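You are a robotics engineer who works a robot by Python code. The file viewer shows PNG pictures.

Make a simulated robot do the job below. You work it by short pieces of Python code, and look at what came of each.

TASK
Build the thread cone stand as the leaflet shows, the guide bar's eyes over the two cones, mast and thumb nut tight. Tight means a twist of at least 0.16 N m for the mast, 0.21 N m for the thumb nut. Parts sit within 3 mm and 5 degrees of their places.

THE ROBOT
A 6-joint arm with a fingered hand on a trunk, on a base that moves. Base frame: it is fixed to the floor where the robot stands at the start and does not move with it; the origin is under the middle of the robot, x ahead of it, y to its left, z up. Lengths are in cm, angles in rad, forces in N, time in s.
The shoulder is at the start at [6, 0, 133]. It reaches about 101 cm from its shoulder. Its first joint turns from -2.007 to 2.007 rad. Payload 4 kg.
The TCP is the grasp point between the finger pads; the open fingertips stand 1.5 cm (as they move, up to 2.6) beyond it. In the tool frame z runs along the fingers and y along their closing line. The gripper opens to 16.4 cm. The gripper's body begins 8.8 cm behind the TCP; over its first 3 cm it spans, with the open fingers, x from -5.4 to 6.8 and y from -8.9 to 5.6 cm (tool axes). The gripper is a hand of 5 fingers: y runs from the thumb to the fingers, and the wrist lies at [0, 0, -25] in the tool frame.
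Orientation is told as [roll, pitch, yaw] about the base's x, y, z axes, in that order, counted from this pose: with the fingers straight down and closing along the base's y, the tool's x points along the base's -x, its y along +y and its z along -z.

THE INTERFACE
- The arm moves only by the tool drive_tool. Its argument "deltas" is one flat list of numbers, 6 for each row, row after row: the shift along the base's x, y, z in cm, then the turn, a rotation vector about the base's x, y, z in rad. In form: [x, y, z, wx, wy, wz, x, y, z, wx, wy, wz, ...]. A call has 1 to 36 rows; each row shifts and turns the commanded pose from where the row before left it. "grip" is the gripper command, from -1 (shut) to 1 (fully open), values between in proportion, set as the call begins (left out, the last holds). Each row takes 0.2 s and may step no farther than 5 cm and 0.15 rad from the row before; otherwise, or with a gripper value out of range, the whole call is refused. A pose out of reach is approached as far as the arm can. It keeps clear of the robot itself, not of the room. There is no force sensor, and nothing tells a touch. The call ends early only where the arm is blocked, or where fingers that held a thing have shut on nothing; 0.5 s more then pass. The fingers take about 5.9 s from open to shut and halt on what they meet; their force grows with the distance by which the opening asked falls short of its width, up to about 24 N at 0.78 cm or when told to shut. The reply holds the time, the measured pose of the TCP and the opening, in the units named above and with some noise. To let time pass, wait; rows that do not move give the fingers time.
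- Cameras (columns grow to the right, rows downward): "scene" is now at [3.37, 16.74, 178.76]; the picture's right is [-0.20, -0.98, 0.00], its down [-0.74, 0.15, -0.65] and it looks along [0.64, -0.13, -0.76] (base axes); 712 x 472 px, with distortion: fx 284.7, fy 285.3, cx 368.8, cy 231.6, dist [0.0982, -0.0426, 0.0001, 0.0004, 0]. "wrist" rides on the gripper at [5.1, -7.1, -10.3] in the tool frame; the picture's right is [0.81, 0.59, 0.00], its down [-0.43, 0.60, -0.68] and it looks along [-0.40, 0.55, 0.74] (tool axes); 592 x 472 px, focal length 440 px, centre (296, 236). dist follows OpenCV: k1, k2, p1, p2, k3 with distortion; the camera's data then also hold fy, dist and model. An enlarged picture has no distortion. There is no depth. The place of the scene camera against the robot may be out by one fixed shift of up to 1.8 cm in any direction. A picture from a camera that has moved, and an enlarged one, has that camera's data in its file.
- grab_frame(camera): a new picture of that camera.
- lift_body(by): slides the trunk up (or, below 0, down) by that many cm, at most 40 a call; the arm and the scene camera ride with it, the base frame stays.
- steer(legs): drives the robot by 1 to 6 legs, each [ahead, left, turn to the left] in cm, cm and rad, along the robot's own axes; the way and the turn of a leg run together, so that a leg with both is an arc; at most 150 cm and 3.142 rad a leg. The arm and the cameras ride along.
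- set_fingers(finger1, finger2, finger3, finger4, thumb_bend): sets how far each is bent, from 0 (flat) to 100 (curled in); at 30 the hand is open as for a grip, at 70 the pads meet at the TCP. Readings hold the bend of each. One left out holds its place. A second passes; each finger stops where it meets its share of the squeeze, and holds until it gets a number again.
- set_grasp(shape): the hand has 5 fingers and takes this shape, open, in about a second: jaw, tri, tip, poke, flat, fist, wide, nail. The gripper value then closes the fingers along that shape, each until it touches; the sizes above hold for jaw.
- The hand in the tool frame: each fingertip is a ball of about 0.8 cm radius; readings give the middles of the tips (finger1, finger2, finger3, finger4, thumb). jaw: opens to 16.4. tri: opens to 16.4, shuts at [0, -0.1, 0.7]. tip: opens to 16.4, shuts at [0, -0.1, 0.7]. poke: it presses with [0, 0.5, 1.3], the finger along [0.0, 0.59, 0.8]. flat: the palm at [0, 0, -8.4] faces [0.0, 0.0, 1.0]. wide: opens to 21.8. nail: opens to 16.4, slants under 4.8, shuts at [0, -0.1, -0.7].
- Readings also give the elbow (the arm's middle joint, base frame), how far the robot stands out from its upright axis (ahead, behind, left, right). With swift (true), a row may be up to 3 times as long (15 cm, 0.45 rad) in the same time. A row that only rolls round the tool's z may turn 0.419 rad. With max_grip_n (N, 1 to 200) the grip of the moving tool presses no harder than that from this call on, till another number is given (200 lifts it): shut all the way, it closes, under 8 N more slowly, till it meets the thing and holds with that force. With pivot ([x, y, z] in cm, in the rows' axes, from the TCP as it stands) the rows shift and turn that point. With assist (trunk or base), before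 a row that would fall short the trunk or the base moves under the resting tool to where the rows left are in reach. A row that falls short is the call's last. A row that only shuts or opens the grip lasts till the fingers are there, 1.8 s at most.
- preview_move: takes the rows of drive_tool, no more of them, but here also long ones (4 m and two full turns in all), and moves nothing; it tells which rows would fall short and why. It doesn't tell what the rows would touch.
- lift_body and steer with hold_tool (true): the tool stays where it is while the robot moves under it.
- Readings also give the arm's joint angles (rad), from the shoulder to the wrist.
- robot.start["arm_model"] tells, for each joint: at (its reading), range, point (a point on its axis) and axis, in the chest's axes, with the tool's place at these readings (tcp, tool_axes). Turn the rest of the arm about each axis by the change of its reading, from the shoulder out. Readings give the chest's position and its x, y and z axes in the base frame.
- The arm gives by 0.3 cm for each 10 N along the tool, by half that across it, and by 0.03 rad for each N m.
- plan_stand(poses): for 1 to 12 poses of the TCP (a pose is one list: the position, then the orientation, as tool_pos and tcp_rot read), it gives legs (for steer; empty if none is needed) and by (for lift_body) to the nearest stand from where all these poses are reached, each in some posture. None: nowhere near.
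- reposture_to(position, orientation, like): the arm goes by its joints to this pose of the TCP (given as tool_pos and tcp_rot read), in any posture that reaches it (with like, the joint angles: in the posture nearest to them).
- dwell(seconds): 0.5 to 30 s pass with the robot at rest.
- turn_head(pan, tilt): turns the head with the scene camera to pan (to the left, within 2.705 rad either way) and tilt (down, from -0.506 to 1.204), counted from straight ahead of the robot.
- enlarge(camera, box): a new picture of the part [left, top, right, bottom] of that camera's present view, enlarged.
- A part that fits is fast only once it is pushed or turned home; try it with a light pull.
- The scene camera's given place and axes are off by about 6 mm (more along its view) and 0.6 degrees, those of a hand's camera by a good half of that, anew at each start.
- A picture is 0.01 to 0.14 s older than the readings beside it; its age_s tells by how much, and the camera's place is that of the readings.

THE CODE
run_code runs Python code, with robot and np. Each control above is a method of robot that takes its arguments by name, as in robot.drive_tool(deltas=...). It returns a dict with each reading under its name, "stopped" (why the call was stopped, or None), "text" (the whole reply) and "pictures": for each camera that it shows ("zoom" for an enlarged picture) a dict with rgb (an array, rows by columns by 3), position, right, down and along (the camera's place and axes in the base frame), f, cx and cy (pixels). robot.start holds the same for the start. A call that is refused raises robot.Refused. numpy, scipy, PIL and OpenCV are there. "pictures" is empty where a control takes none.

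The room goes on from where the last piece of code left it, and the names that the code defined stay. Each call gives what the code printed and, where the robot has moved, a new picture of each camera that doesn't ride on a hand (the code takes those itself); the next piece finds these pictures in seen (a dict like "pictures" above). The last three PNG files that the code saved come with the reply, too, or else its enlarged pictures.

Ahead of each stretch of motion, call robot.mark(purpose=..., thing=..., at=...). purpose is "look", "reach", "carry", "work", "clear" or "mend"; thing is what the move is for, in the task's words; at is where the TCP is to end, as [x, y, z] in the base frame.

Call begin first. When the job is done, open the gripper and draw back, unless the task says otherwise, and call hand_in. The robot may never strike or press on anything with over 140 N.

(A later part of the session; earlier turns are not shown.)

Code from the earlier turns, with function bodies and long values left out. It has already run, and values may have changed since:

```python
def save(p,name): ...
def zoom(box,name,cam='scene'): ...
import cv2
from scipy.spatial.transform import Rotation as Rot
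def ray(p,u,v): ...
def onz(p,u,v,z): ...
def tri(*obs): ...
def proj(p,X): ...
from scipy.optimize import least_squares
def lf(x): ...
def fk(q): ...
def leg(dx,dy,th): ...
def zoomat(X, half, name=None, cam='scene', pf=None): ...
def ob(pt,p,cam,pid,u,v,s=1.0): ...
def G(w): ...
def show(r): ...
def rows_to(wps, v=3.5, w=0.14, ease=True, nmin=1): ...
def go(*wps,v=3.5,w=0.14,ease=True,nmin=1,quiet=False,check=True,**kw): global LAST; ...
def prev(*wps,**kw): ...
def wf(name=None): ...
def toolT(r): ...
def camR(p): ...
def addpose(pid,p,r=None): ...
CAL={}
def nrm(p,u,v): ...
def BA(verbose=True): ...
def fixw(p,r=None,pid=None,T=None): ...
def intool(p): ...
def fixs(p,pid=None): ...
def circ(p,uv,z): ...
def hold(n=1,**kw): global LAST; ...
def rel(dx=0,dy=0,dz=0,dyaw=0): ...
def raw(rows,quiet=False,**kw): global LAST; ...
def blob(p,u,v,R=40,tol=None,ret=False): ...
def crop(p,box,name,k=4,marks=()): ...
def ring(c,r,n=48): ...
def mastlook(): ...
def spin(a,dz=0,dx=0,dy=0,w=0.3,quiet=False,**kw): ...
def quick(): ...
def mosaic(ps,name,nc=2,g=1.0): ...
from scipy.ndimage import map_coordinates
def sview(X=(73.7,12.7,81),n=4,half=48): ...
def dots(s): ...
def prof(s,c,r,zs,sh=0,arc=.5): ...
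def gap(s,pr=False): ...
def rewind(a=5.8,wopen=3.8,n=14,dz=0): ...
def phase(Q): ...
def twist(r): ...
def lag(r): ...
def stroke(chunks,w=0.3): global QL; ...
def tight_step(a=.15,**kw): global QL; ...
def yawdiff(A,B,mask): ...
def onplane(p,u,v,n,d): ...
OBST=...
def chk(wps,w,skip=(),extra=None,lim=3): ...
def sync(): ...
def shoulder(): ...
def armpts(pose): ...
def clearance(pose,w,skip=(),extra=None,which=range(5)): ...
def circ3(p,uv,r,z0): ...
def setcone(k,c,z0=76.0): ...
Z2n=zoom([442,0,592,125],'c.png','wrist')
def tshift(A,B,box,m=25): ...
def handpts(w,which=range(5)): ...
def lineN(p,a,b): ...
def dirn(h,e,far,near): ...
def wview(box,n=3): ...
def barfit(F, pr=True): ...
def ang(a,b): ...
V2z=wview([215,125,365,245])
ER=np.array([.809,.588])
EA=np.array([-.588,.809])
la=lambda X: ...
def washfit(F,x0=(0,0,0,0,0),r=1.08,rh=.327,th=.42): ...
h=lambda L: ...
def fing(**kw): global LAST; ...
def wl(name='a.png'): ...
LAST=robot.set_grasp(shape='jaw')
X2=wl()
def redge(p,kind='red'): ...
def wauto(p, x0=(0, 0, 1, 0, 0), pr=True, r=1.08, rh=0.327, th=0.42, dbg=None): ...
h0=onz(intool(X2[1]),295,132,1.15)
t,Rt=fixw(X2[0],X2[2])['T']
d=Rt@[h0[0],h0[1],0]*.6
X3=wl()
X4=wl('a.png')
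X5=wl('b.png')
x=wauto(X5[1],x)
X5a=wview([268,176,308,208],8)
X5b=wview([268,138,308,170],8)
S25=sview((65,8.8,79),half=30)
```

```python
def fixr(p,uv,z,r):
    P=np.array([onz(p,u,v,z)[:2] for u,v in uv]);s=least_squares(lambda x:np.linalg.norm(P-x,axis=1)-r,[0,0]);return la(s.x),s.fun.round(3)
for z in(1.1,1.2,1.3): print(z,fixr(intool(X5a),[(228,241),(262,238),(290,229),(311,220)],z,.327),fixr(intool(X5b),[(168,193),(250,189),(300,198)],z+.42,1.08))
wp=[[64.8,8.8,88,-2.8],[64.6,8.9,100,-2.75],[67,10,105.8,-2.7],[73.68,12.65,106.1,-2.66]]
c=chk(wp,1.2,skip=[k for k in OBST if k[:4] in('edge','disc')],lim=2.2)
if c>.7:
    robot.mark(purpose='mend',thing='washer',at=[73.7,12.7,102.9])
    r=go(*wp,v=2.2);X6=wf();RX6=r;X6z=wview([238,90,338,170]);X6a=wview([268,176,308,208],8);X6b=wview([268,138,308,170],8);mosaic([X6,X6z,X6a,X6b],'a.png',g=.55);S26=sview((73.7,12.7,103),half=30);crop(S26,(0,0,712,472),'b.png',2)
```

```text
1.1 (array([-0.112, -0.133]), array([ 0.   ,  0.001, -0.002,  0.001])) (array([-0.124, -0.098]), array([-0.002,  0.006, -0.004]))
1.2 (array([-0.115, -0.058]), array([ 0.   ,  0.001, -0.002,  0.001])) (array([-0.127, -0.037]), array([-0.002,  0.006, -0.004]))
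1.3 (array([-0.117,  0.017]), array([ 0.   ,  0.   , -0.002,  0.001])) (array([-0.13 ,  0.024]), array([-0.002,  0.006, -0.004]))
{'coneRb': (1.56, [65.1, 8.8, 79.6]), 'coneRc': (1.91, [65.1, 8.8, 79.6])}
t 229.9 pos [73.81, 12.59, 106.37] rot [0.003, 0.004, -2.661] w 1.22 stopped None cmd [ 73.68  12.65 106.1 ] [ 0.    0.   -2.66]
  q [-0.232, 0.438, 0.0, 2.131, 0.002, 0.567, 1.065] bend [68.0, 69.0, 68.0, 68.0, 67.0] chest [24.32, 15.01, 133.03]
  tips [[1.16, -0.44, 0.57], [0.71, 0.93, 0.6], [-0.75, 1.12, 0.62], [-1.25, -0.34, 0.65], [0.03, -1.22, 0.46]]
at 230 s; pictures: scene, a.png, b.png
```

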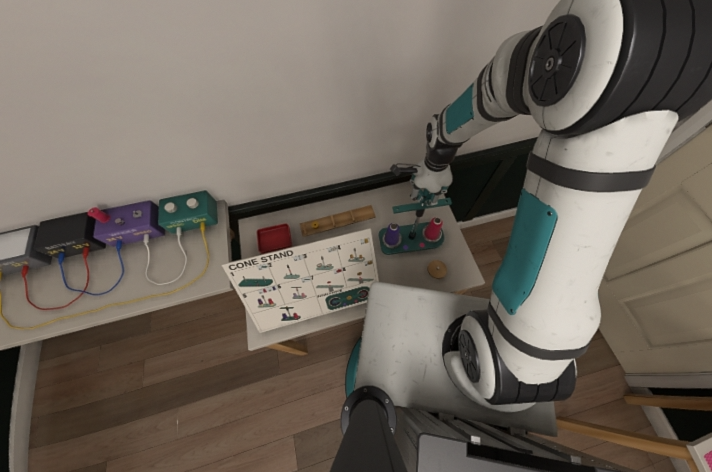

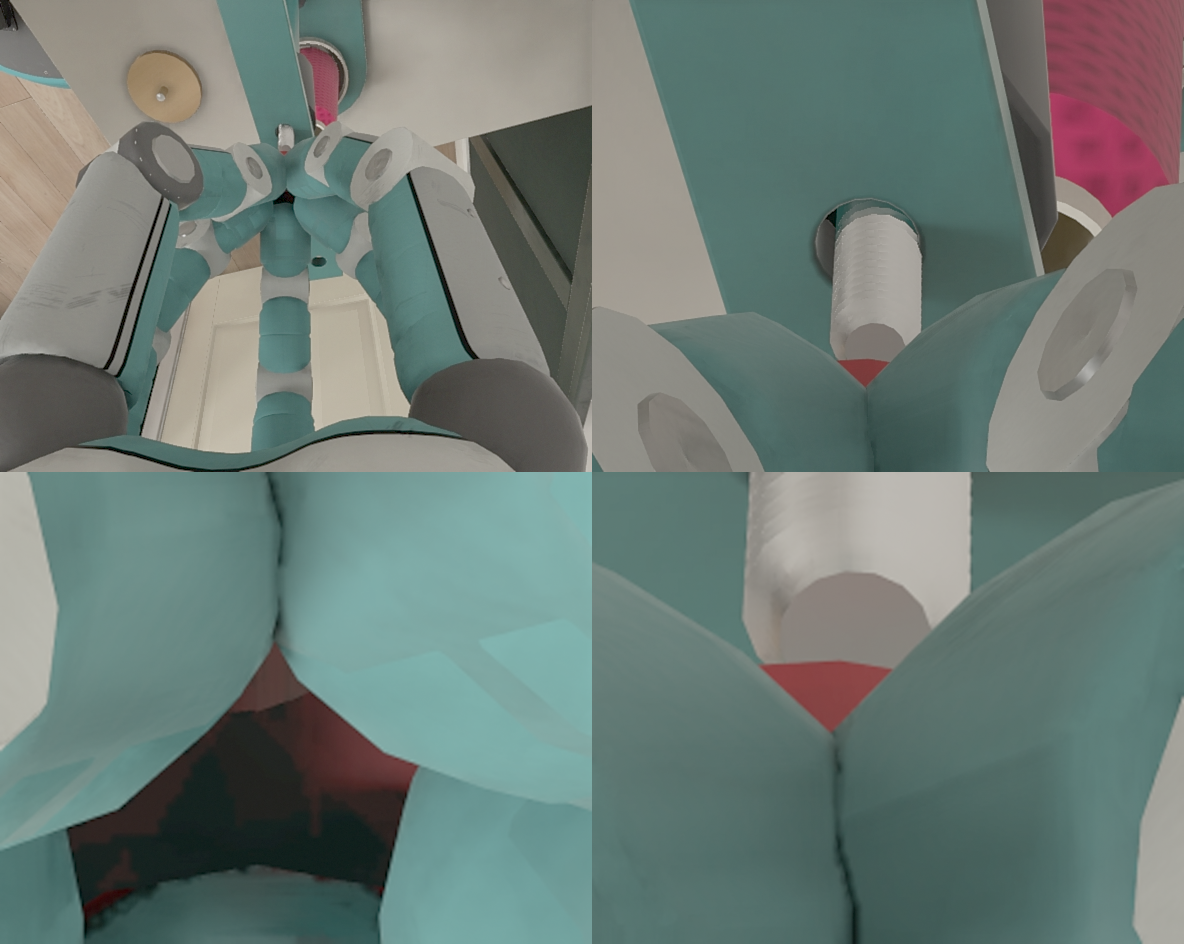

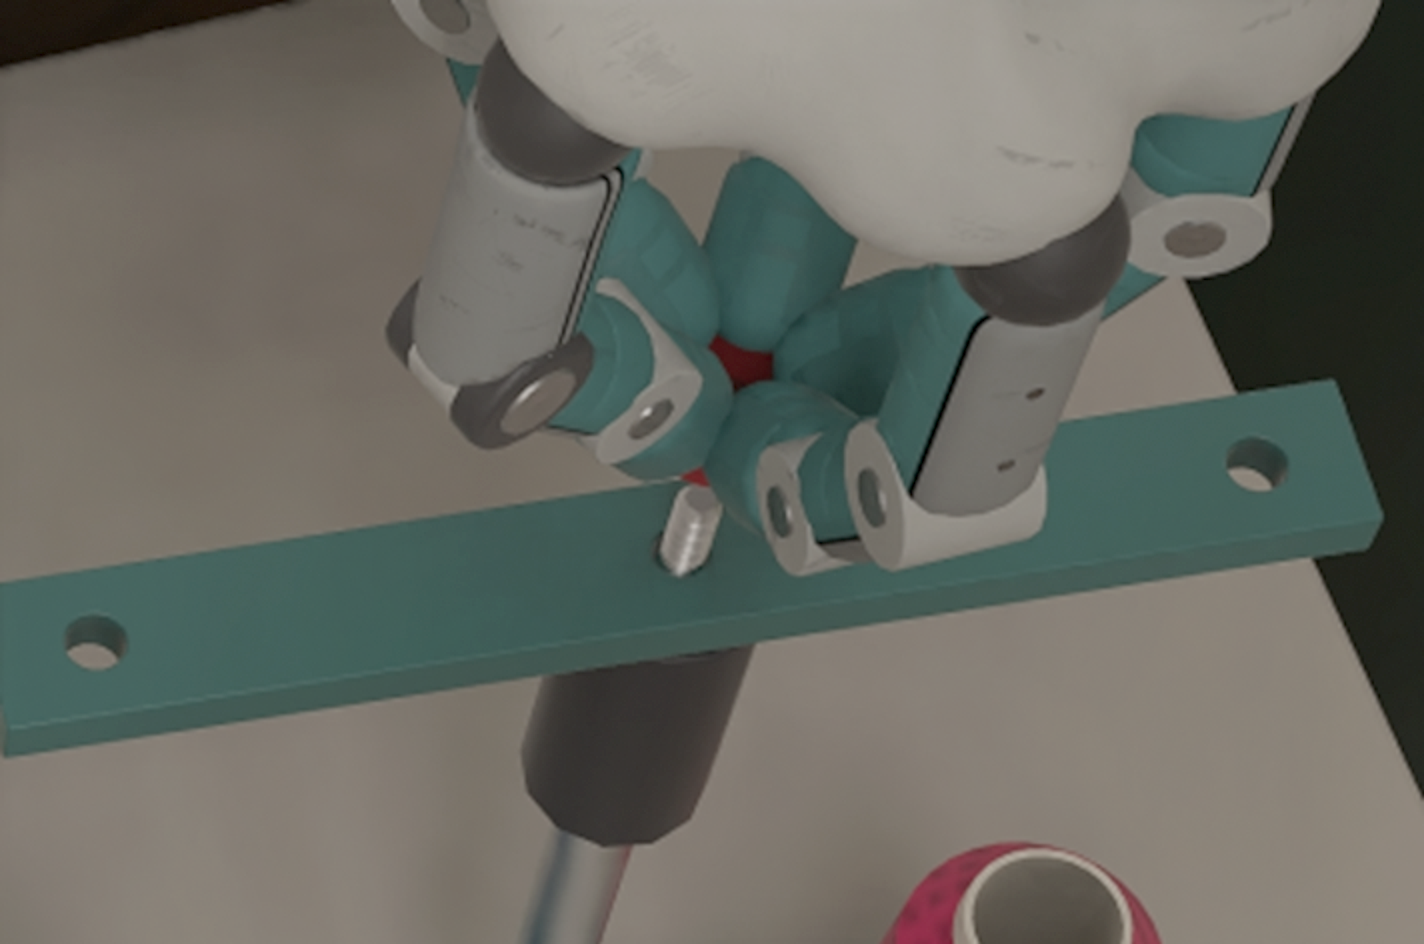

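```python
X6e=wview([298,246,338,278],4);save(X6e,'a.png')
t,Rt=fixw(X6,RX6)['T'];print(t,Rt[:,2])
for z in(3.7,3.8,3.9,4.0): print(z,fixr(intool(X6b),[(190,168),(200,132),(228,108),(265,100),(303,108),(330,132)],z,.21))
pz=fixw(X6z,T=(t,Rt));pf=fixw(X6,T=(t,Rt))
for z in(101.1,101.2,101.3):
    a=circ(pz,[(223,245),(240,210),(276,198),(315,212),(330,245)],z)[0];b=onz(pf,318.3,261.5,z);l0,l1,r0=onz(pz,38,0,z),onz(pz,135,313,z),onz(pz,405,130,z)
    e=(l1-l0)/np.linalg.norm(l1-l0);print(z,a,np.linalg.norm(a[:2]-b[:2]).round(3),'width',np.linalg.norm(np.cross(r0-l0,e)).round(3))
qs=fixs(S26);a=onz(qs,745/2,364/2,t[2]-.57);b=onz(qs,700/2,499/2,102.5);n=np.array([np.cos(np.radians(64.3)),np.sin(np.radians(64.3))]);print(a,b,'stud minus ring along 64 deg',(b-a)[:2]@n)
print('bar',ang(onz(qs,96/2,642/2,101.25),onz(qs,1257/2,464/2,101.25)))
```

```text
[ 73.789  12.617 106.302] [ 0.003 -0.001 -1.   ]
3.7 (array([-0.068,  0.103]), array([-0.008, -0.   ,  0.003,  0.002,  0.001, -0.009]))
3.8 (array([-0.071,  0.162]), array([-0.007, -0.   ,  0.003,  0.002,  0.001, -0.008]))
3.9 (array([-0.16, -0.08]), array([ 0.107, -0.004, -0.095, -0.088,  0.004,  0.102]))
4.0 (array([-0.162, -0.019]), array([ 0.108, -0.003, -0.096, -0.089,  0.004,  0.103]))
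101.1 [73.63  12.461  0.372] 7.794 width 2.145
101.2 [73.641 12.515  0.37 ] 7.745 width 2.132
101.3 [73.652 12.57   0.368] 7.697 width 2.118
[ 73.521  12.774 105.732] [ 73.56   12.764 102.5  ] stud minus ring along 64 deg 0.008226425803108766
bar 94.35
at 230 s; pictures: a.png
```

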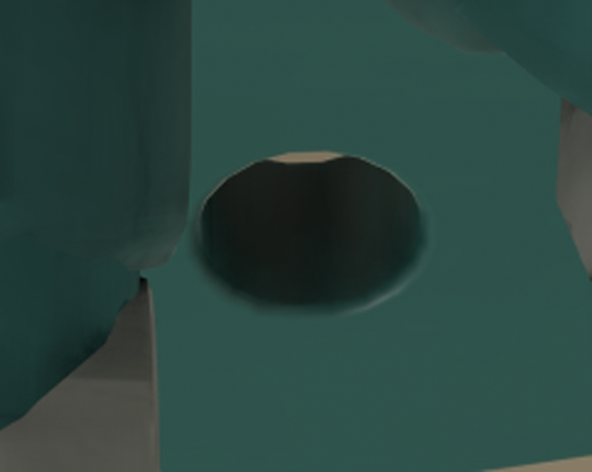

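```python
def edgefind(im,U,Nn,rad):
    s=np.arange(-rad,rad+.1,.25);E=[];S_=[]
    for u,n in zip(U,Nn):
        L=u+np.outer(s,n);g=sum(np.gradient(map_coordinates(im[...,k],[L[:,1],L[:,0]],order=1,mode='nearest'))**2 for k in range(3));g=np.convolve(g,np.ones(5),'same');k=np.argmax(g);w=g*(np.abs(s-s[k])<1.6);E.append(u+n*(w@s)/(w.sum()+1e-9));S_.append(g[k])
    return np.array(E),np.array(S_)
def bartrack(x0,r=None,dbg=None,pics=None,tilt=None,srange=(1.8,8.5)):
    # bar frame: origin centre hole on the top face, x toward the left (purple) eye, z down. x=[px,py,pz,yaw] in tool frame
    r=r or LAST;Rt=fixw(wf(),r)['T'][1] if tilt is None else tilt;dn=Rt.T@[0,0,-1];Rl=Rot.from_rotvec(np.cross([0,0,1],dn)).as_matrix()
    W=lambda x,P:P@(Rl@Rot.from_euler('z',x[3]).as_matrix()).T+x[:3]
    x=np.array(x0,float);f0=intool(wf())
    if pics is None:
        u,v=proj(f0,W(x,np.array([[-7.78,0,0.]])))[0];pics=[wview([170,0,370,160],2),wview([u-50,v-40,u+50,v+40],2)]
    A=np.linspace(0,6.28,32,endpoint=False);sn=np.linspace(*srange,40)
    cur=[(0,np.c_[sn,np.full(40,-1.08),np.zeros(40)],np.tile([1.,0,0],(40,1))),(0,np.c_[sn,np.full(40,1.08),np.zeros(40)],np.tile([1.,0,0],(40,1))),(1,np.c_[-7.78+.41*np.cos(A),.41*np.sin(A),0*A],np.c_[-np.sin(A),np.cos(A),0*A])]
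    ims=[cv2.GaussianBlur(np.array(p['rgb'],float),(0,0),1.) for p in pics];pts=[intool(p) for p in pics]
    for rad in(14,6,3):
        Ob=[]
        for k,P,T in cur:
            U=proj(pts[k],W(x,P));D=proj(pts[k],W(x,P+.01*T))-U;Nn=np.c_[D[:,1],-D[:,0]];Nn/=np.linalg.norm(Nn,axis=1)[:,None];m=(U[:,0]>5)&(U[:,0]<587)&(U[:,1]>5)&(U[:,1]<467)
            if m.sum(): Ob.append((k,P[m],edgefind(ims[k],U[m],Nn[m],rad)[0],Nn[m]))
        sol=least_squares(lambda x:np.concatenate([((proj(pts[k],W(x,P))-E)*Nn).sum(1) for k,P,E,Nn in Ob]),x,loss='cauchy',f_scale=1. if rad<10 else 4);x=sol.x
    if dbg:
        out=[]
        for k,p in enumerate(pics):
            a=(255*(np.array(p['rgb'])/255.)**.7).astype('uint8').copy()
            for kk,P,E,Nn in Ob:
                if kk==k:
                    for u,v in proj(pts[k],W(x,P)): cv2.circle(a,(int(round(u)),int(round(v))),1,(255,255,0),-1)
            out.append(dict(rgb=a))
        mosaic(out,dbg)
    print('bar la',la(x[:3]),'z %.3f yaw %.2f res %.2f'%(x[2],np.degrees(x[3]),np.median(np.abs(sol.fun))));return x,W
bx=Rt.T@[np.cos(np.radians(94.3)),np.sin(np.radians(94.3)),0];xb,Wb=bartrack([*(Rt.T@(np.array([73.63,12.48,101.13])-t)),np.arctan2(bx[1],bx[0])],dbg='a.png')
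zs=xb[2]-1.25;P=np.array([onz(intool(X6b),u,v,zs)[:2] for u,v in[(190,168),(200,132),(228,108),(265,100),(303,108),(330,132)]]);cs=least_squares(lambda c:np.linalg.norm(P-c,axis=1)-.21,P.mean(0)+.15*EA).x
SOFF=np.r_[cs,zs]-xb[:3];print('stud',la(cs),zs,'offset from bar hole',la(SOFF))
```

```text
bar la [-0.179 -0.088] z 4.902 yaw -66.50 res 0.23
stud [-0.066  0.075] 3.6516362947545273 offset from bar hole [0.113 0.162]
at 230 s; pictures: a.png
```

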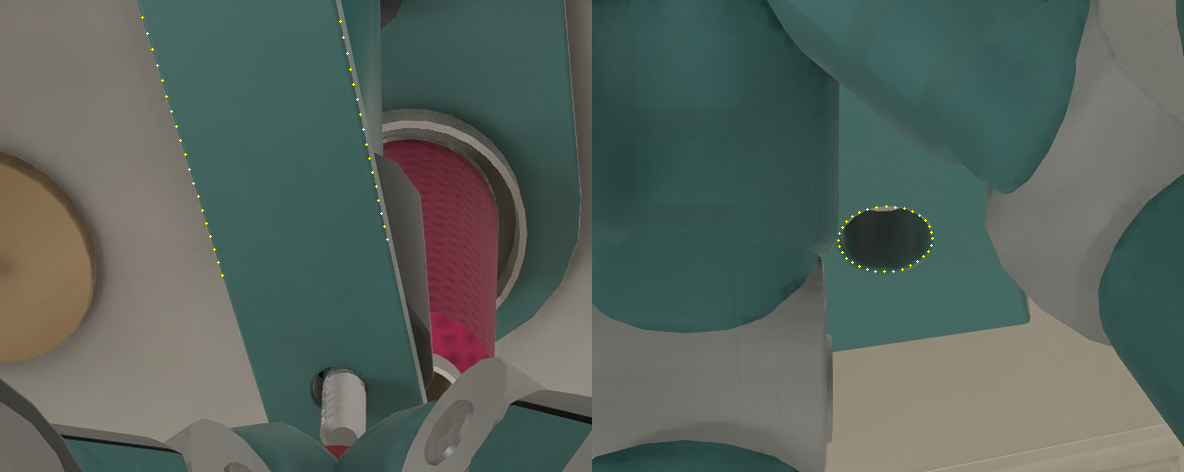

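```python
_edge0=edgefind
def edgefind(im,U,Nn,rad):
    if np.ptp(Nn,axis=0).max()>.5: return _edge0(im,U,Nn,rad)
    s=np.arange(-rad,rad+.1,.25);E=[];ch=(im[...,1]-im[...,0])/(im.sum(2)+1)
    sg=np.sign(np.mean(map_coordinates(ch,(U-16*Nn).T[::-1],order=1,mode='nearest')-map_coordinates(ch,(U+16*Nn).T[::-1],order=1,mode='nearest')))
    for u,n in zip(U,Nn):
        L=u+np.outer(s,n);g=(sg*np.gradient(map_coordinates(im[...,0],[L[:,1],L[:,0]],order=1,mode='nearest'))).clip(0)**2;g=np.convolve(g,np.ones(5),'same');k=np.argmax(g);w=g*(np.abs(s-s[k])<1.6);E.append(u+n*(w@s)/(w.sum()+1e-9))
    return np.array(E),None
xb,Wb=bartrack(xb,dbg='a.png')
```

```text
bar la [-0.177 -0.074] z 4.913 yaw -66.51 res 0.20
at 230 s; pictures: a.png
```

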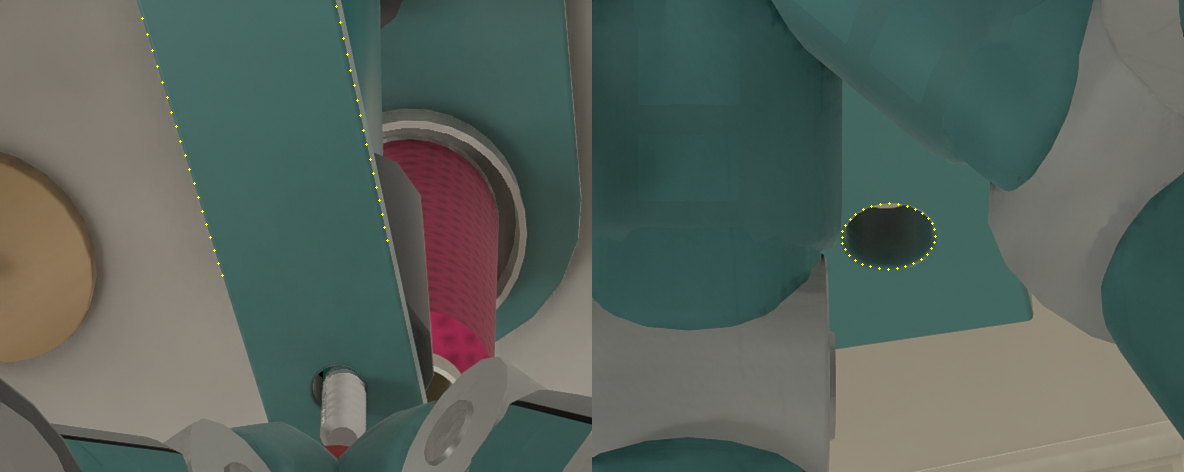

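```python
def bscale(x): 
    y=x.copy();y[:3]=CAL['c']+(x[:3]-CAL['c'])*1.096/1.08;return y
def studfrom(pic,uv,zs):
    P=np.array([onz(intool(pic),u,v,zs)[:2] for u,v in uv]);return np.r_[least_squares(lambda c:np.linalg.norm(P-c,axis=1)-.21,P.mean(0)+.15*EA).x,zs]
b=bscale(xb);s_=studfrom(X6b,[(190,168),(200,132),(228,108),(265,100),(303,108),(330,132)],b[2]-1.25);SOFF=s_-b[:3];print(b,la(s_),la(SOFF))
WC=np.array([-.12,-.02])
off=la(s_)-WC;off[1]-=.03;d=Rt@[*(off[0]*ER+off[1]*EA),s_[2]-1.62-.25];print(off,d)
r=go(rel(d[0],d[1],-.7),rel(*d),v=.5)
xb2,_=bartrack(xb-[*(Rt.T@d),0],dbg='a.png',srange=(2.8,8.5));s2=bscale(xb2)[:3]+SOFF;print('stud',la(s2),s2[2],'off',la(s2)-WC)
```

```text
[-0.182 -0.063  5.148 -1.161] [-0.074  0.221] [0.111 0.164]
[0.046 0.211] [ 0.022 -0.217 -2.028]
t 231.6 pos [73.66, 12.31, 104.2] rot [0.003, 0.002, -2.659] w 1.22 stopped None cmd [ 73.702  12.433 104.072] [ 0.    0.   -2.66]
  q [-0.227, 0.489, 0.0, 2.126, 0.0, 0.524, 1.061] bend [68.0, 69.0, 68.0, 68.0, 67.0] chest [24.35, 15.01, 133.03]
  tips [[1.16, -0.44, 0.57], [0.71, 0.93, 0.6], [-0.75, 1.12, 0.62], [-1.25, -0.34, 0.65], [0.03, -1.22, 0.46]]
bar la [-0.209 -0.36 ] z 2.853 yaw -66.49 res 0.29
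stud [-0.106 -0.07 ] 1.8078772908403007 off [ 0.014 -0.05 ]
at 232 s; pictures: scene, a.png
```

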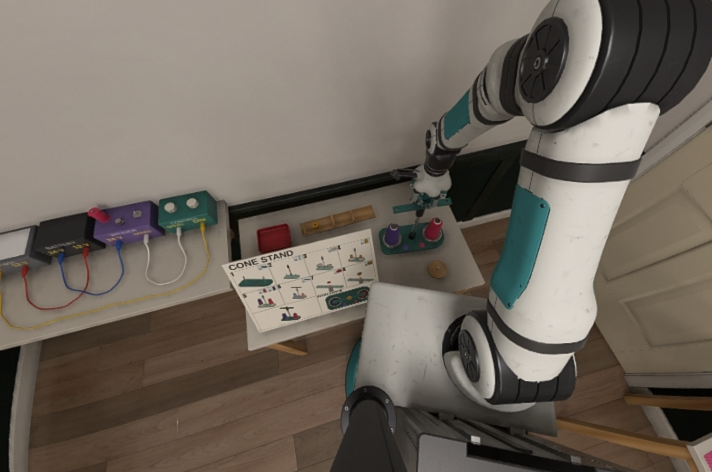

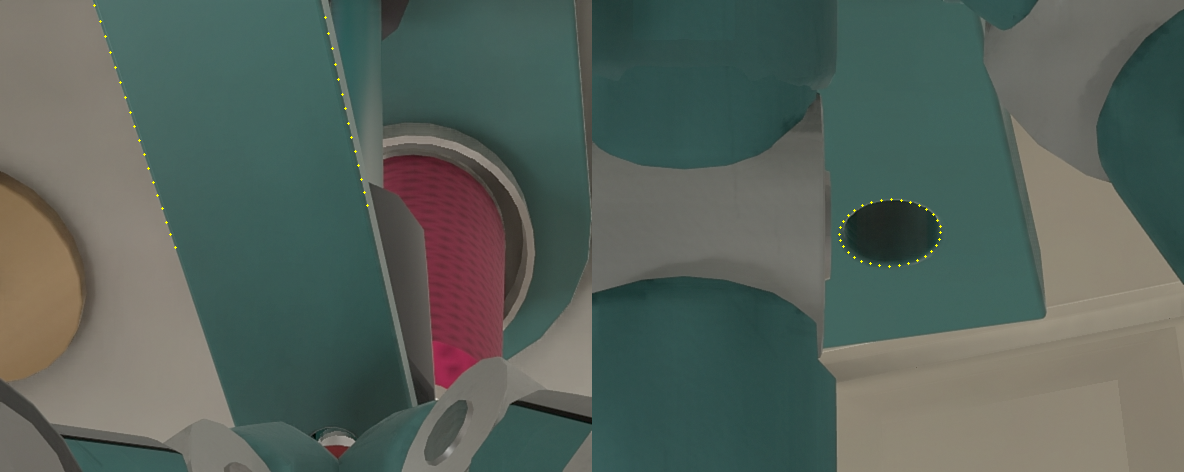

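```python
def step(dl,da,dz,n=2):
    global xb2
    d=Rt@[*(dl*ER+da*EA),-dz];r=raw([[*(d/n),0,0,0]]*n)
    xb2,_=bartrack(xb2-[*(Rt.T@d*[1,1,.6]),0],dbg='a.png',srange=(3.2,8.5));s2=bscale(xb2)[:3]+SOFF;print('stud',la(s2),'z %.3f'%s2[2],'off',la(s2)-WC)
    mosaic([wview([268,176,308,208],6),wview([268,138,308,170],4)],'b.png',g=.5)
step(.01,-.04,-.4,3)
```

```text
t 232.7 pos [73.81, 12.52, 103.84] rot [0.001, 0.002, -2.657] w 1.14 stopped None cmd [ 73.719  12.471 103.672] [ 0.    0.   -2.66]
  q [-0.229, 0.497, 0.0, 2.122, 0.002, 0.518, 1.061] bend [68.0, 69.0, 69.0, 68.0, 67.0] chest [24.35, 15.01, 133.02]
  tips [[1.16, -0.44, 0.57], [0.71, 0.93, 0.6], [-0.68, 0.91, 0.69], [-1.25, -0.34, 0.65], [0.03, -1.22, 0.46]]
bar la [-0.26  -0.246] z 2.539 yaw -66.50 res 0.24
stud [-0.158  0.046] z 1.489 off [-0.038  0.066]
at 233 s; pictures: scene, a.png, b.png
```

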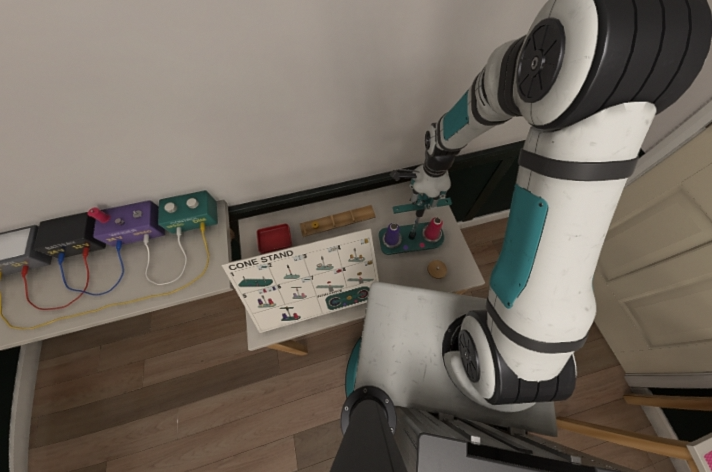

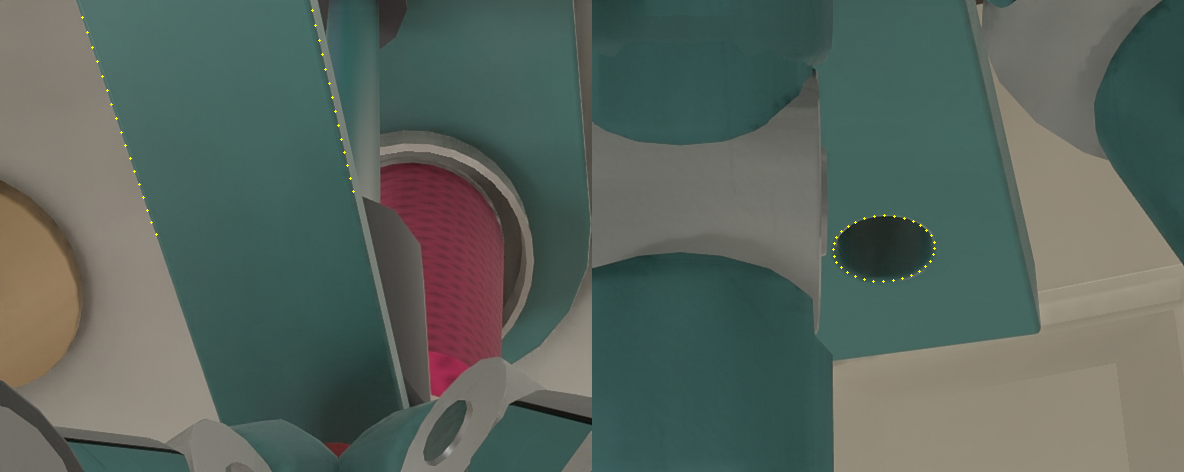

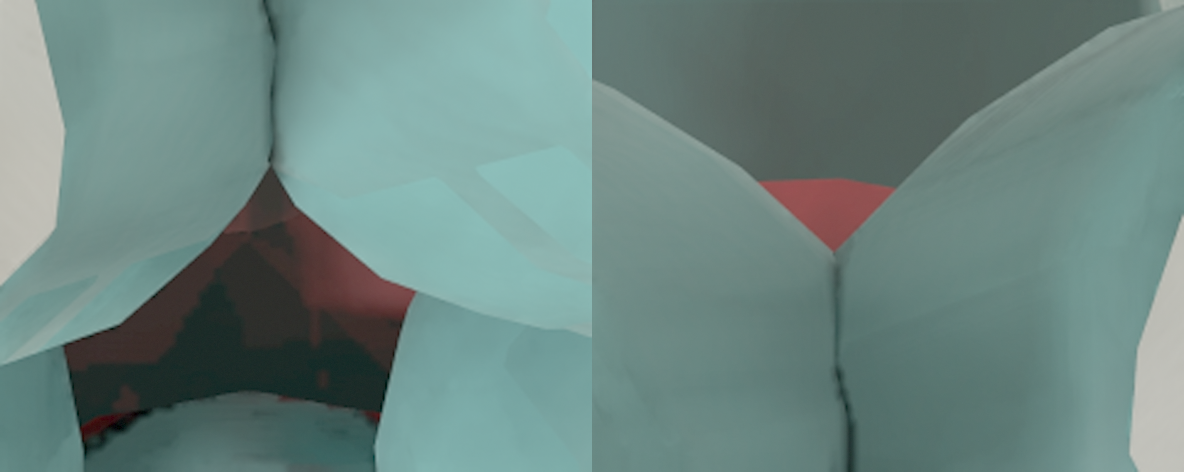

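```python
step(-.01,0,-.25,2)
```

```text
t 233.3 pos [73.76, 12.57, 103.6] rot [0.003, 0.004, -2.659] w 1.14 stopped None cmd [ 73.71   12.472 103.422] [ 0.    0.   -2.66]
  q [-0.227, 0.503, 0.0, 2.124, 0.002, 0.511, 1.061] bend [68.0, 69.0, 69.0, 68.0, 67.0] chest [24.35, 15.02, 133.03]
  tips [[1.16, -0.44, 0.57], [0.71, 0.93, 0.6], [-0.68, 0.91, 0.69], [-1.25, -0.34, 0.65], [0.03, -1.22, 0.46]]
bar la [-0.197 -0.258] z 2.301 yaw -66.52 res 0.27
stud [-0.094  0.034] z 1.247 off [0.026 0.054]
at 233 s; pictures: scene, a.png, b.png
```

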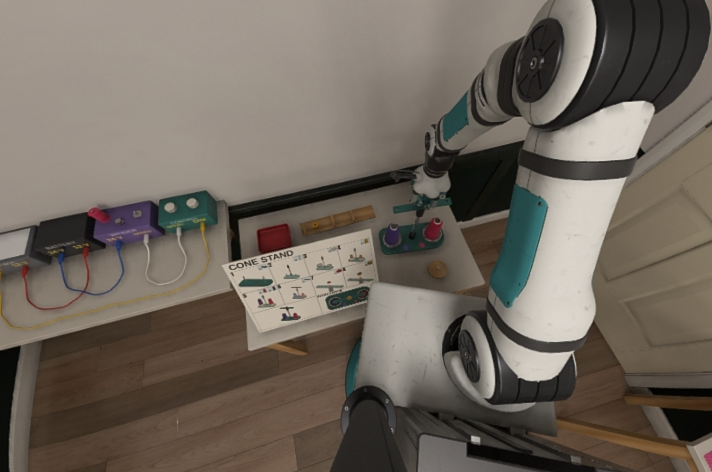

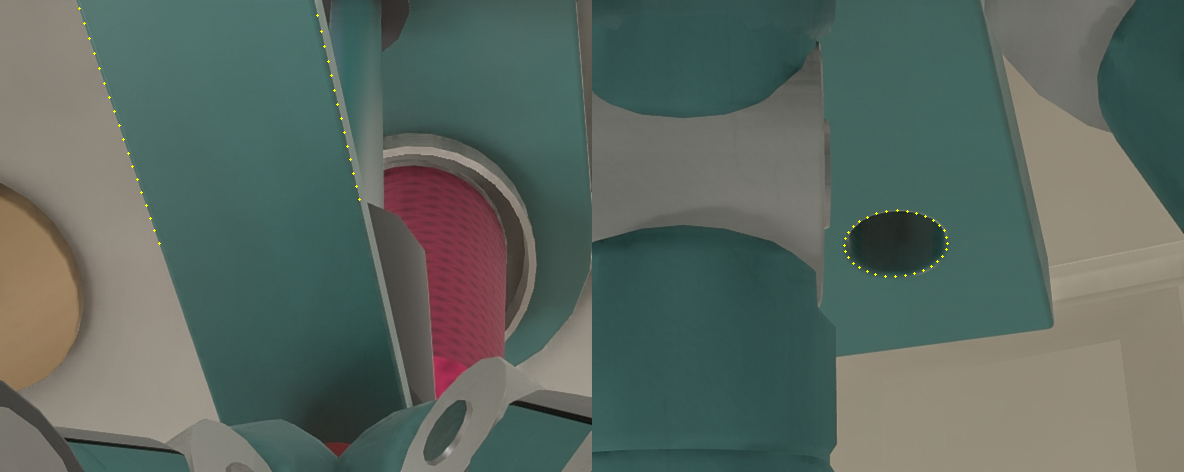

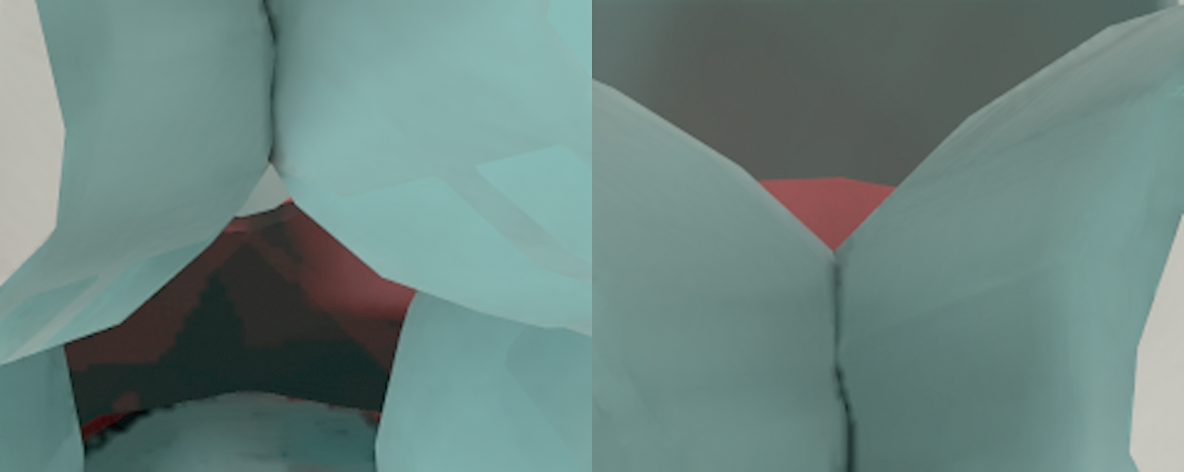

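```python
r=raw([[0,-.01,-.21,0,0,0]]*3)
robot.mark(purpose='clear',thing='washer',at=[73.7,12.6,105])
r=raw([[0]*6]*3,grip=G(4.2));X7=wl();S27=sview((73.7,12.7,100),half=36);crop(S27,(0,0,712,472),'b.png',2)
```

```text
t 234.2 pos [73.81, 12.36, 102.92] rot [0.003, 0.004, -2.657] w 1.14 stopped None cmd [ 73.71   12.442 102.792] [ 0.    0.   -2.66]
  q [-0.227, 0.52, 0.0, 2.119, 0.002, 0.499, 1.061] bend [68.0, 69.0, 69.0, 68.0, 67.0] chest [24.33, 15.02, 133.03]
  tips [[1.16, -0.44, 0.57], [0.71, 0.93, 0.6], [-0.68, 0.91, 0.69], [-1.25, -0.34, 0.65], [0.03, -1.22, 0.46]]
t 235.5 pos [73.88, 12.55, 102.98] rot [0.003, 0.002, -2.659] w 4.09 stopped None cmd [ 73.71   12.442 102.792] [ 0.    0.   -2.66]
  q [-0.227, 0.522, 0.0, 2.119, 0.0, 0.499, 1.061] bend [60.0, 60.0, 60.0, 60.0, 60.0] chest [24.35, 15.01, 133.03]
  tips [[2.85, -0.96, 0.74], [1.68, 2.25, 0.74], [-1.71, 2.35, 0.75], [-2.73, -0.9, 0.74], [-0.04, -2.93, 0.71]]
at 236 s; pictures: scene, a.png, b.png
```

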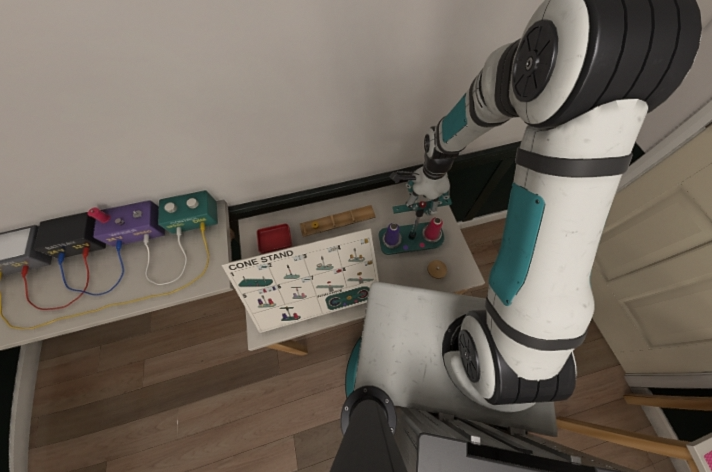

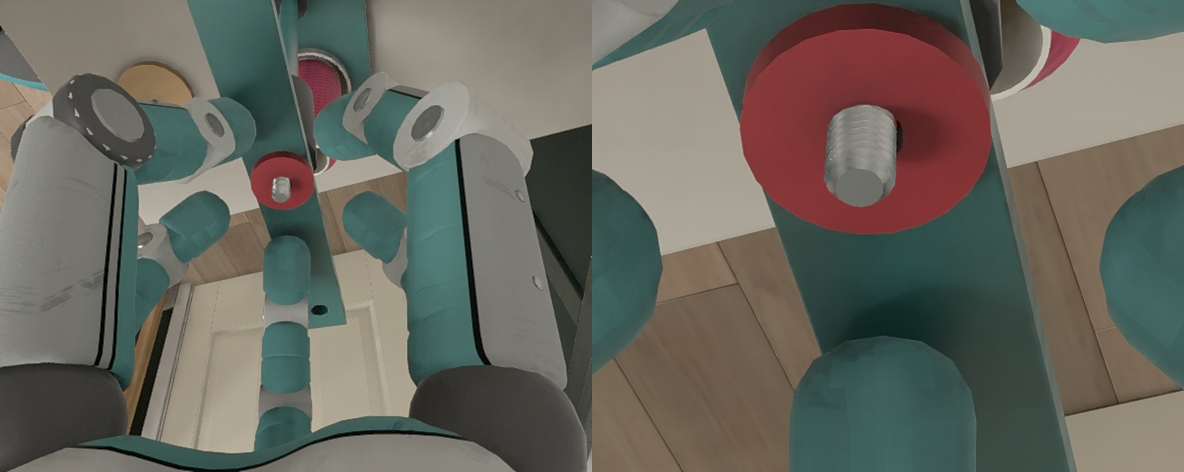

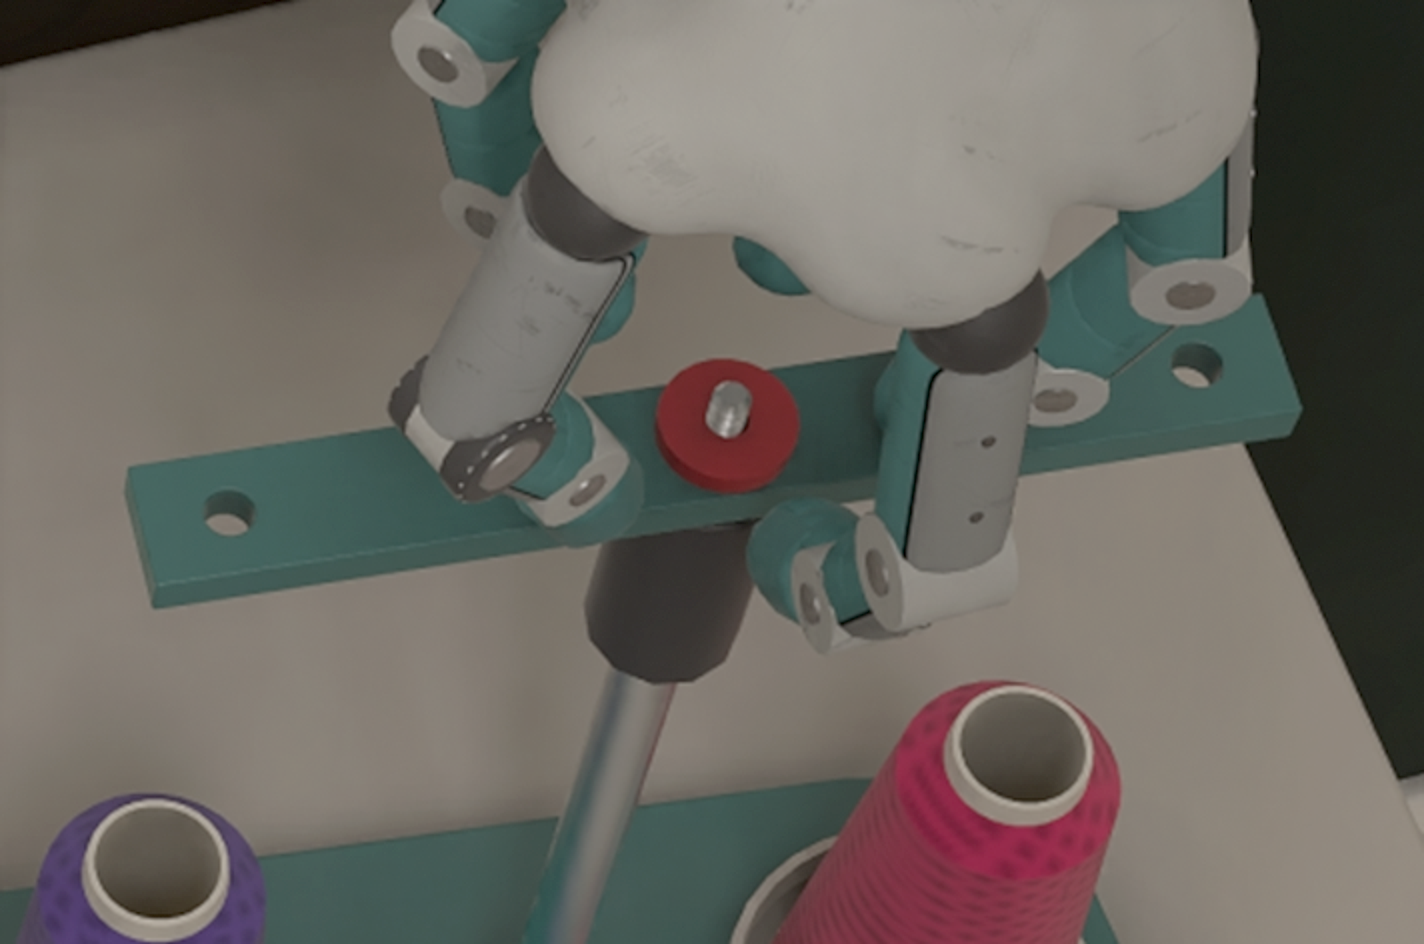

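```python
qs=fixs(S27);print('bar',ang(onz(qs,230/2,511/2,101.25),onz(qs,1197/2,365/2,101.25)),'cones',ang(onz(qs,156/2,861/2,88.55),onz(qs,1021/2,748/2,88.55)))
x=wauto(X7[1],[-.1,-.1,1.3,0,0]);print(la(x));print([(z,la(onz(intool(X7[1]),268.5,188,z))) for z in(.4,.5,.6)])
q=fixw(Z2n,pid='w18');N=CAL['X']['nut'];cn=circ(q,[(160,345),(173,254),(238,160),(338,96),(446,81),(527,123),(554,204),(526,299),(455,381),(360,434),(268,445),(195,414)],N[2]);print(N,cn,'hole',circ(q,[(304,290),(330,247),(367,232),(398,260),(375,305),(335,319)],N[2]))
for z in(76.4,76.55,76.7): print(z,circ(q,[(123,290),(134,204),(194,113),(290,51),(389,37)],z))
wp=[[73.8,12.6,105,-2.6],[79,22,105.5,-2.3],[83.5,41,96,-1.5],[82.6,49,86,-1.12],[N[0],N[1],81.6,-1.07]]
c=chk(wp,4.1,skip=['bar','bar3','bar4','bar5','bar6','bar2','knob','mstud'],lim=2.5);prev(*wp)
if c>.7:
    robot.mark(purpose='reach',thing='thumb nut',at=[float(N[0]),float(N[1]),78.2])
    r=go(*wp,v=3.2);N1=wf();RN1=r;N1z=wview([215,70,365,200]);mosaic([N1,N1z],'a.png',g=.8)
```

```text
bar 94.2 cones 92.64
washer top [-0.384  0.187  1.787] tilt [-6.625 -0.63 ] med res 1.16
[-0.201  0.377]
[(0.4, array([-0.169, -0.109])), (0.5, array([-0.173, -0.032])), (0.6, array([-0.178,  0.044]))]
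[82.443 49.485 77.86 ] (array([82.441, 49.485,  1.404]), 0.006) hole (array([82.443, 49.48 ,  0.335]), 0.005)
76.4 (array([82.534, 49.228,  1.447]), 0.004)
76.55 (array([82.503, 49.315,  1.431]), 0.004)
76.7 (array([82.472, 49.403,  1.415]), 0.004)
{'bar1': (1.53, [73.7, 12.5, 103.5]), 'bar7': (2.22, [73.7, 12.5, 103.5]), 'nut': (2.48, [82.4, 49.5, 81.6])}
17 rows every row is in reach
fingertips at the last pose, as now bent (base frame): [[80.4, 51.5, 81.1], [83.7, 52.1, 81.1], [85.3, 49.1, 81.1], [83.0, 46.7, 81.1], [80.0, 48.1, 81.1]]
t 240.3 pos [82.35, 49.44, 81.87] rot [-0.003, 0.001, -1.068] w 4.09 stopped None cmd [82.443 49.485 81.6  ] [ 0.    0.   -1.07]
  q [-0.852, 1.365, 0.0, 1.108, 0.002, 0.668, 0.094] bend [60.0, 60.0, 60.0, 60.0, 60.0] chest [24.24, 15.31, 133.02]
  tips [[2.85, -0.96, 0.74], [1.68, 2.25, 0.74], [-1.71, 2.35, 0.75], [-2.73, -0.9, 0.74], [-0.04, -2.93, 0.71]]
at 240 s; pictures: scene, a.png
```

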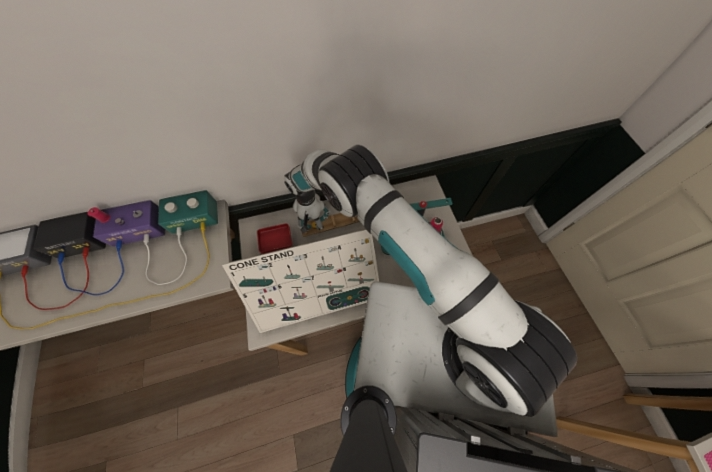

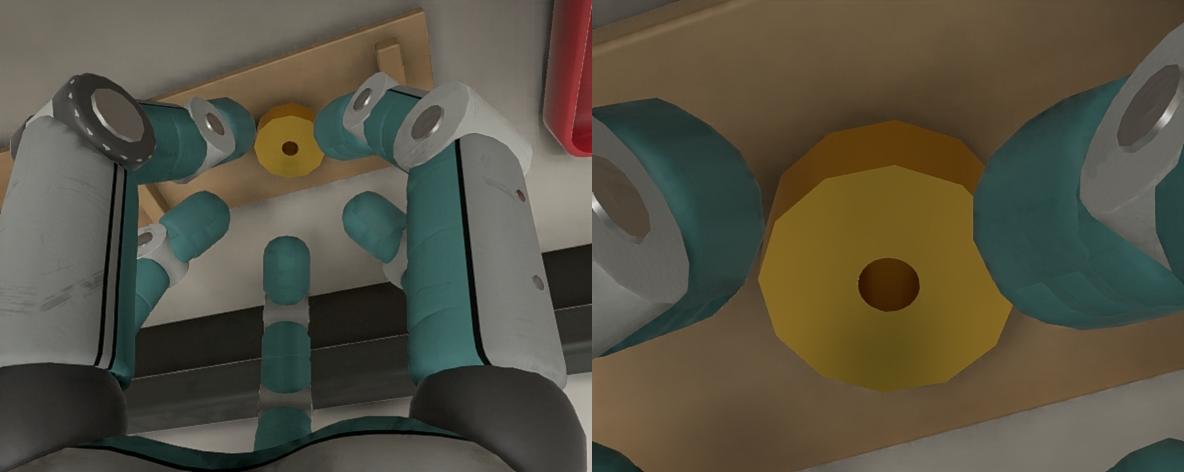

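```python
addpose('w27',N1,RN1);ob('nut',N1z,'w','w27',296.5,284,1.5);BA(False);q=fixw(N1z,pid='w27');t,Rt=q['T'];N=CAL['X']['nut']
NT=[(166,278),(183,221),(233,180),(301,165),(368,184),(404,345),(356,382),(295,392),(233,377),(186,336)]
print(N,t,circ(q,NT,N[2]),circ3(q,NT,1.404,77.9))
for z in(76.5,76.7,76.9): print(z,circ(q,[(193,173),(239,133),(304,120),(367,138)],z),np.linalg.norm(onz(q,304,120,z)[:2]-N[:2]))
qv=fixw(V2z,pid='w23');a=onz(qv,551,136,77.28);print('rail corner',onz(qv,513,70,77.28),[onz(qv,500,28,z) for z in(76.3,76.5,76.7)])
d=np.array([N[0],N[1],78.17])-t;print(d)
r=go(rel(d[0],d[1],-1.5),rel(*d),v=.9);N2=wl('a.png')
```

```text
[82.453 49.521 77.905] [82.307 49.461 81.787] (array([82.469, 49.53 ,  1.391]), 0.013) [82.555 49.517 77.761]
76.5 (array([82.68 , 49.511,  1.415]), 0.003) 1.187513297656441
76.7 (array([82.569, 49.528,  1.398]), 0.003) 1.2830999223343509
76.9 (array([82.457, 49.545,  1.381]), 0.003) 1.3786962495913049
rail corner [84.093 54.613 77.28 ] [array([84.   , 54.452, 76.3  ]), array([84.027, 54.563, 76.5  ]), array([84.053, 54.674, 76.7  ])]
[ 0.147  0.06  -3.617]
t 242.4 pos [82.69, 49.51, 78.25] rot [-0.003, 0.001, -1.068] w 4.18 stopped None cmd [82.59  49.545 77.983] [ 0.    0.   -1.07]
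  q [-0.85, 1.47, 0.0, 1.004, 0.002, 0.667, 0.093] bend [60.0, 60.0, 60.0, 60.0, 60.0] chest [24.22, 15.29, 133.02]
  tips [[2.67, -0.88, 0.58], [1.68, 2.25, 0.74], [-1.72, 2.34, 0.65], [-2.73, -0.9, 0.74], [-0.04, -2.93, 0.71]]
at 242 s; pictures: scene, a.png
```

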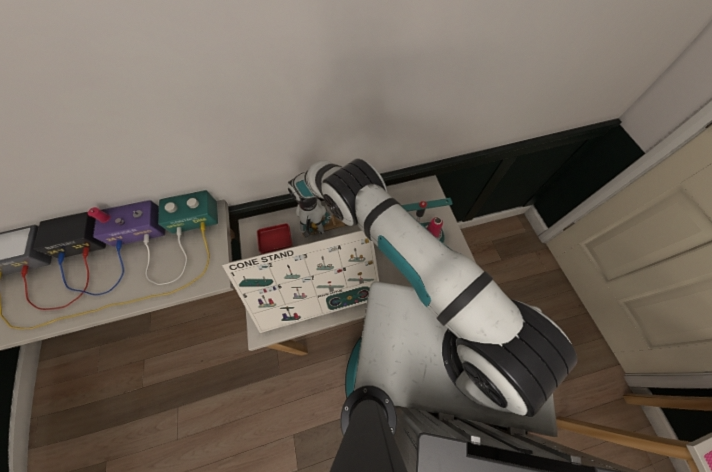

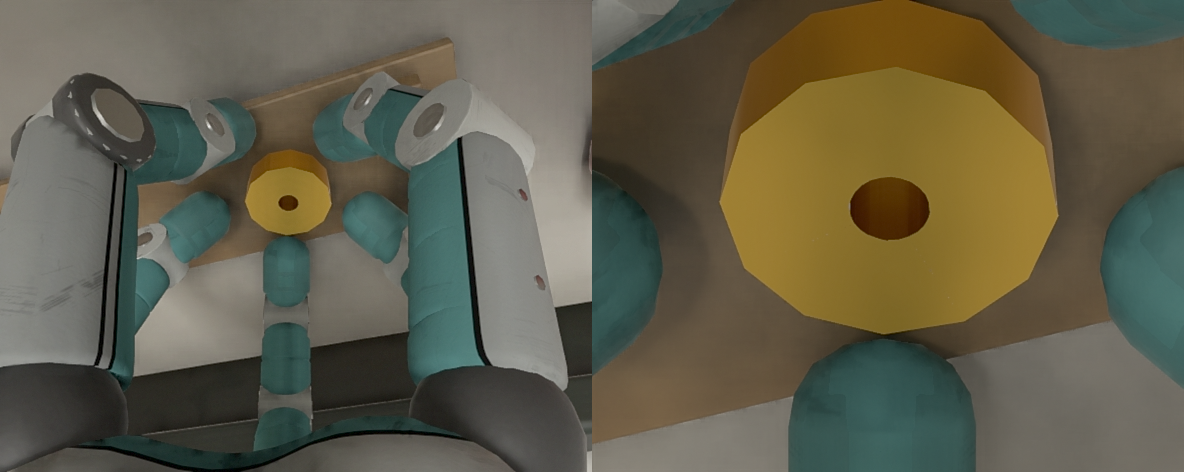

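```python
NV=[(128,202),(153,134),(217,83),(305,67),(391,89),(450,146),(466,215),(436,279),(373,321),(291,334),(211,315),(153,268)]
def nutfit(p,top,bot=(),r=1.395,pr=True):
    pt=intool(p);c=circ3(pt,top,r,.4);A=np.array([np.arctan2(*(onz(pt,u,v,c[2])-c)[1::-1]) for u,v in top]);ph=np.angle(np.exp(12j*A).mean())/12;K=np.round((A-ph)/(np.pi/6))
    KB=[np.round((np.arctan2(*(onz(pt,u,v,c[2]+1)-c)[1::-1])-ph)/(np.pi/6)) for u,v in bot]
    def f(x):
        R=Rot.from_rotvec([x[3],x[4],0]).as_matrix();a=x[5]+np.r_[K,KB]*np.pi/6;P=np.c_[r*np.cos(a),r*np.sin(a),np.r_[np.zeros(len(K)),np.full(len(KB),x[6])]]@R.T+x[:3]
        return np.r_[(proj(pt,P)-np.array(list(top)+list(bot))).ravel(),(x[6]-1)*.1]
    s=least_squares(f,[*c,0,0,ph,1])
    if pr: print('nut la',la(s.x),'z %.3f'%s.x[2],'tilt',np.degrees(s.x[3:5]),'phase %.1f th %.3f rms %.2f'%(np.degrees(s.x[5]),s.x[6],s.fun.std()))
    return s.x
xn=nutfit(N2[1],NV,[(158,62),(220,13),(389,20),(446,74)])
r=raw([[0]*6]*4,grip=-1,max_grip_n=10);N3=(wf(),wview([228,135,348,255]),r)
robot.mark(purpose='carry',thing='thumb nut',at=[73.7,12.65,103.6])
r=go(rel(dz=3),v=.8);N4=(wf(),wview([228,135,348,255]),r);mosaic([N3[0],N3[1],N4[0],N4[1]],'a.png',g=.8)
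```

```text
nut la [0.073 0.031] z 0.304 tilt [-0.142 -0.593] phase 8.8 th 1.034 rms 0.97
t 244.4 pos [82.67, 49.52, 78.26] rot [-0.005, 0.002, -1.068] w 1.99 stopped None cmd [82.59  49.545 77.983] [ 0.    0.   -1.07]
  q [-0.85, 1.47, 0.0, 1.002, 0.003, 0.67, 0.091] bend [64.0, 64.0, 65.0, 66.0, 65.0] chest [24.21, 15.3, 133.02]
  tips [[1.89, -0.59, 0.68], [1.13, 1.7, 0.67], [-1.04, 1.53, 0.63], [-1.57, -0.57, 0.58], [0.03, -1.74, 0.68]]
t 245.7 pos [82.58, 49.44, 81.1] rot [-0.003, 0.001, -1.068] w 2.0 stopped None cmd [82.59  49.545 80.983] [ 0.    0.   -1.07]
  q [-0.85, 1.388, 0.0, 1.084, 0.002, 0.668, 0.093] bend [64.0, 64.0, 65.0, 66.0, 66.0] chest [24.24, 15.3, 133.01]
  tips [[1.89, -0.59, 0.68], [1.16, 1.77, 0.69], [-1.04, 1.53, 0.63], [-1.57, -0.57, 0.58], [0.03, -1.74, 0.68]]
at 246 s; pictures: scene, a.png
```

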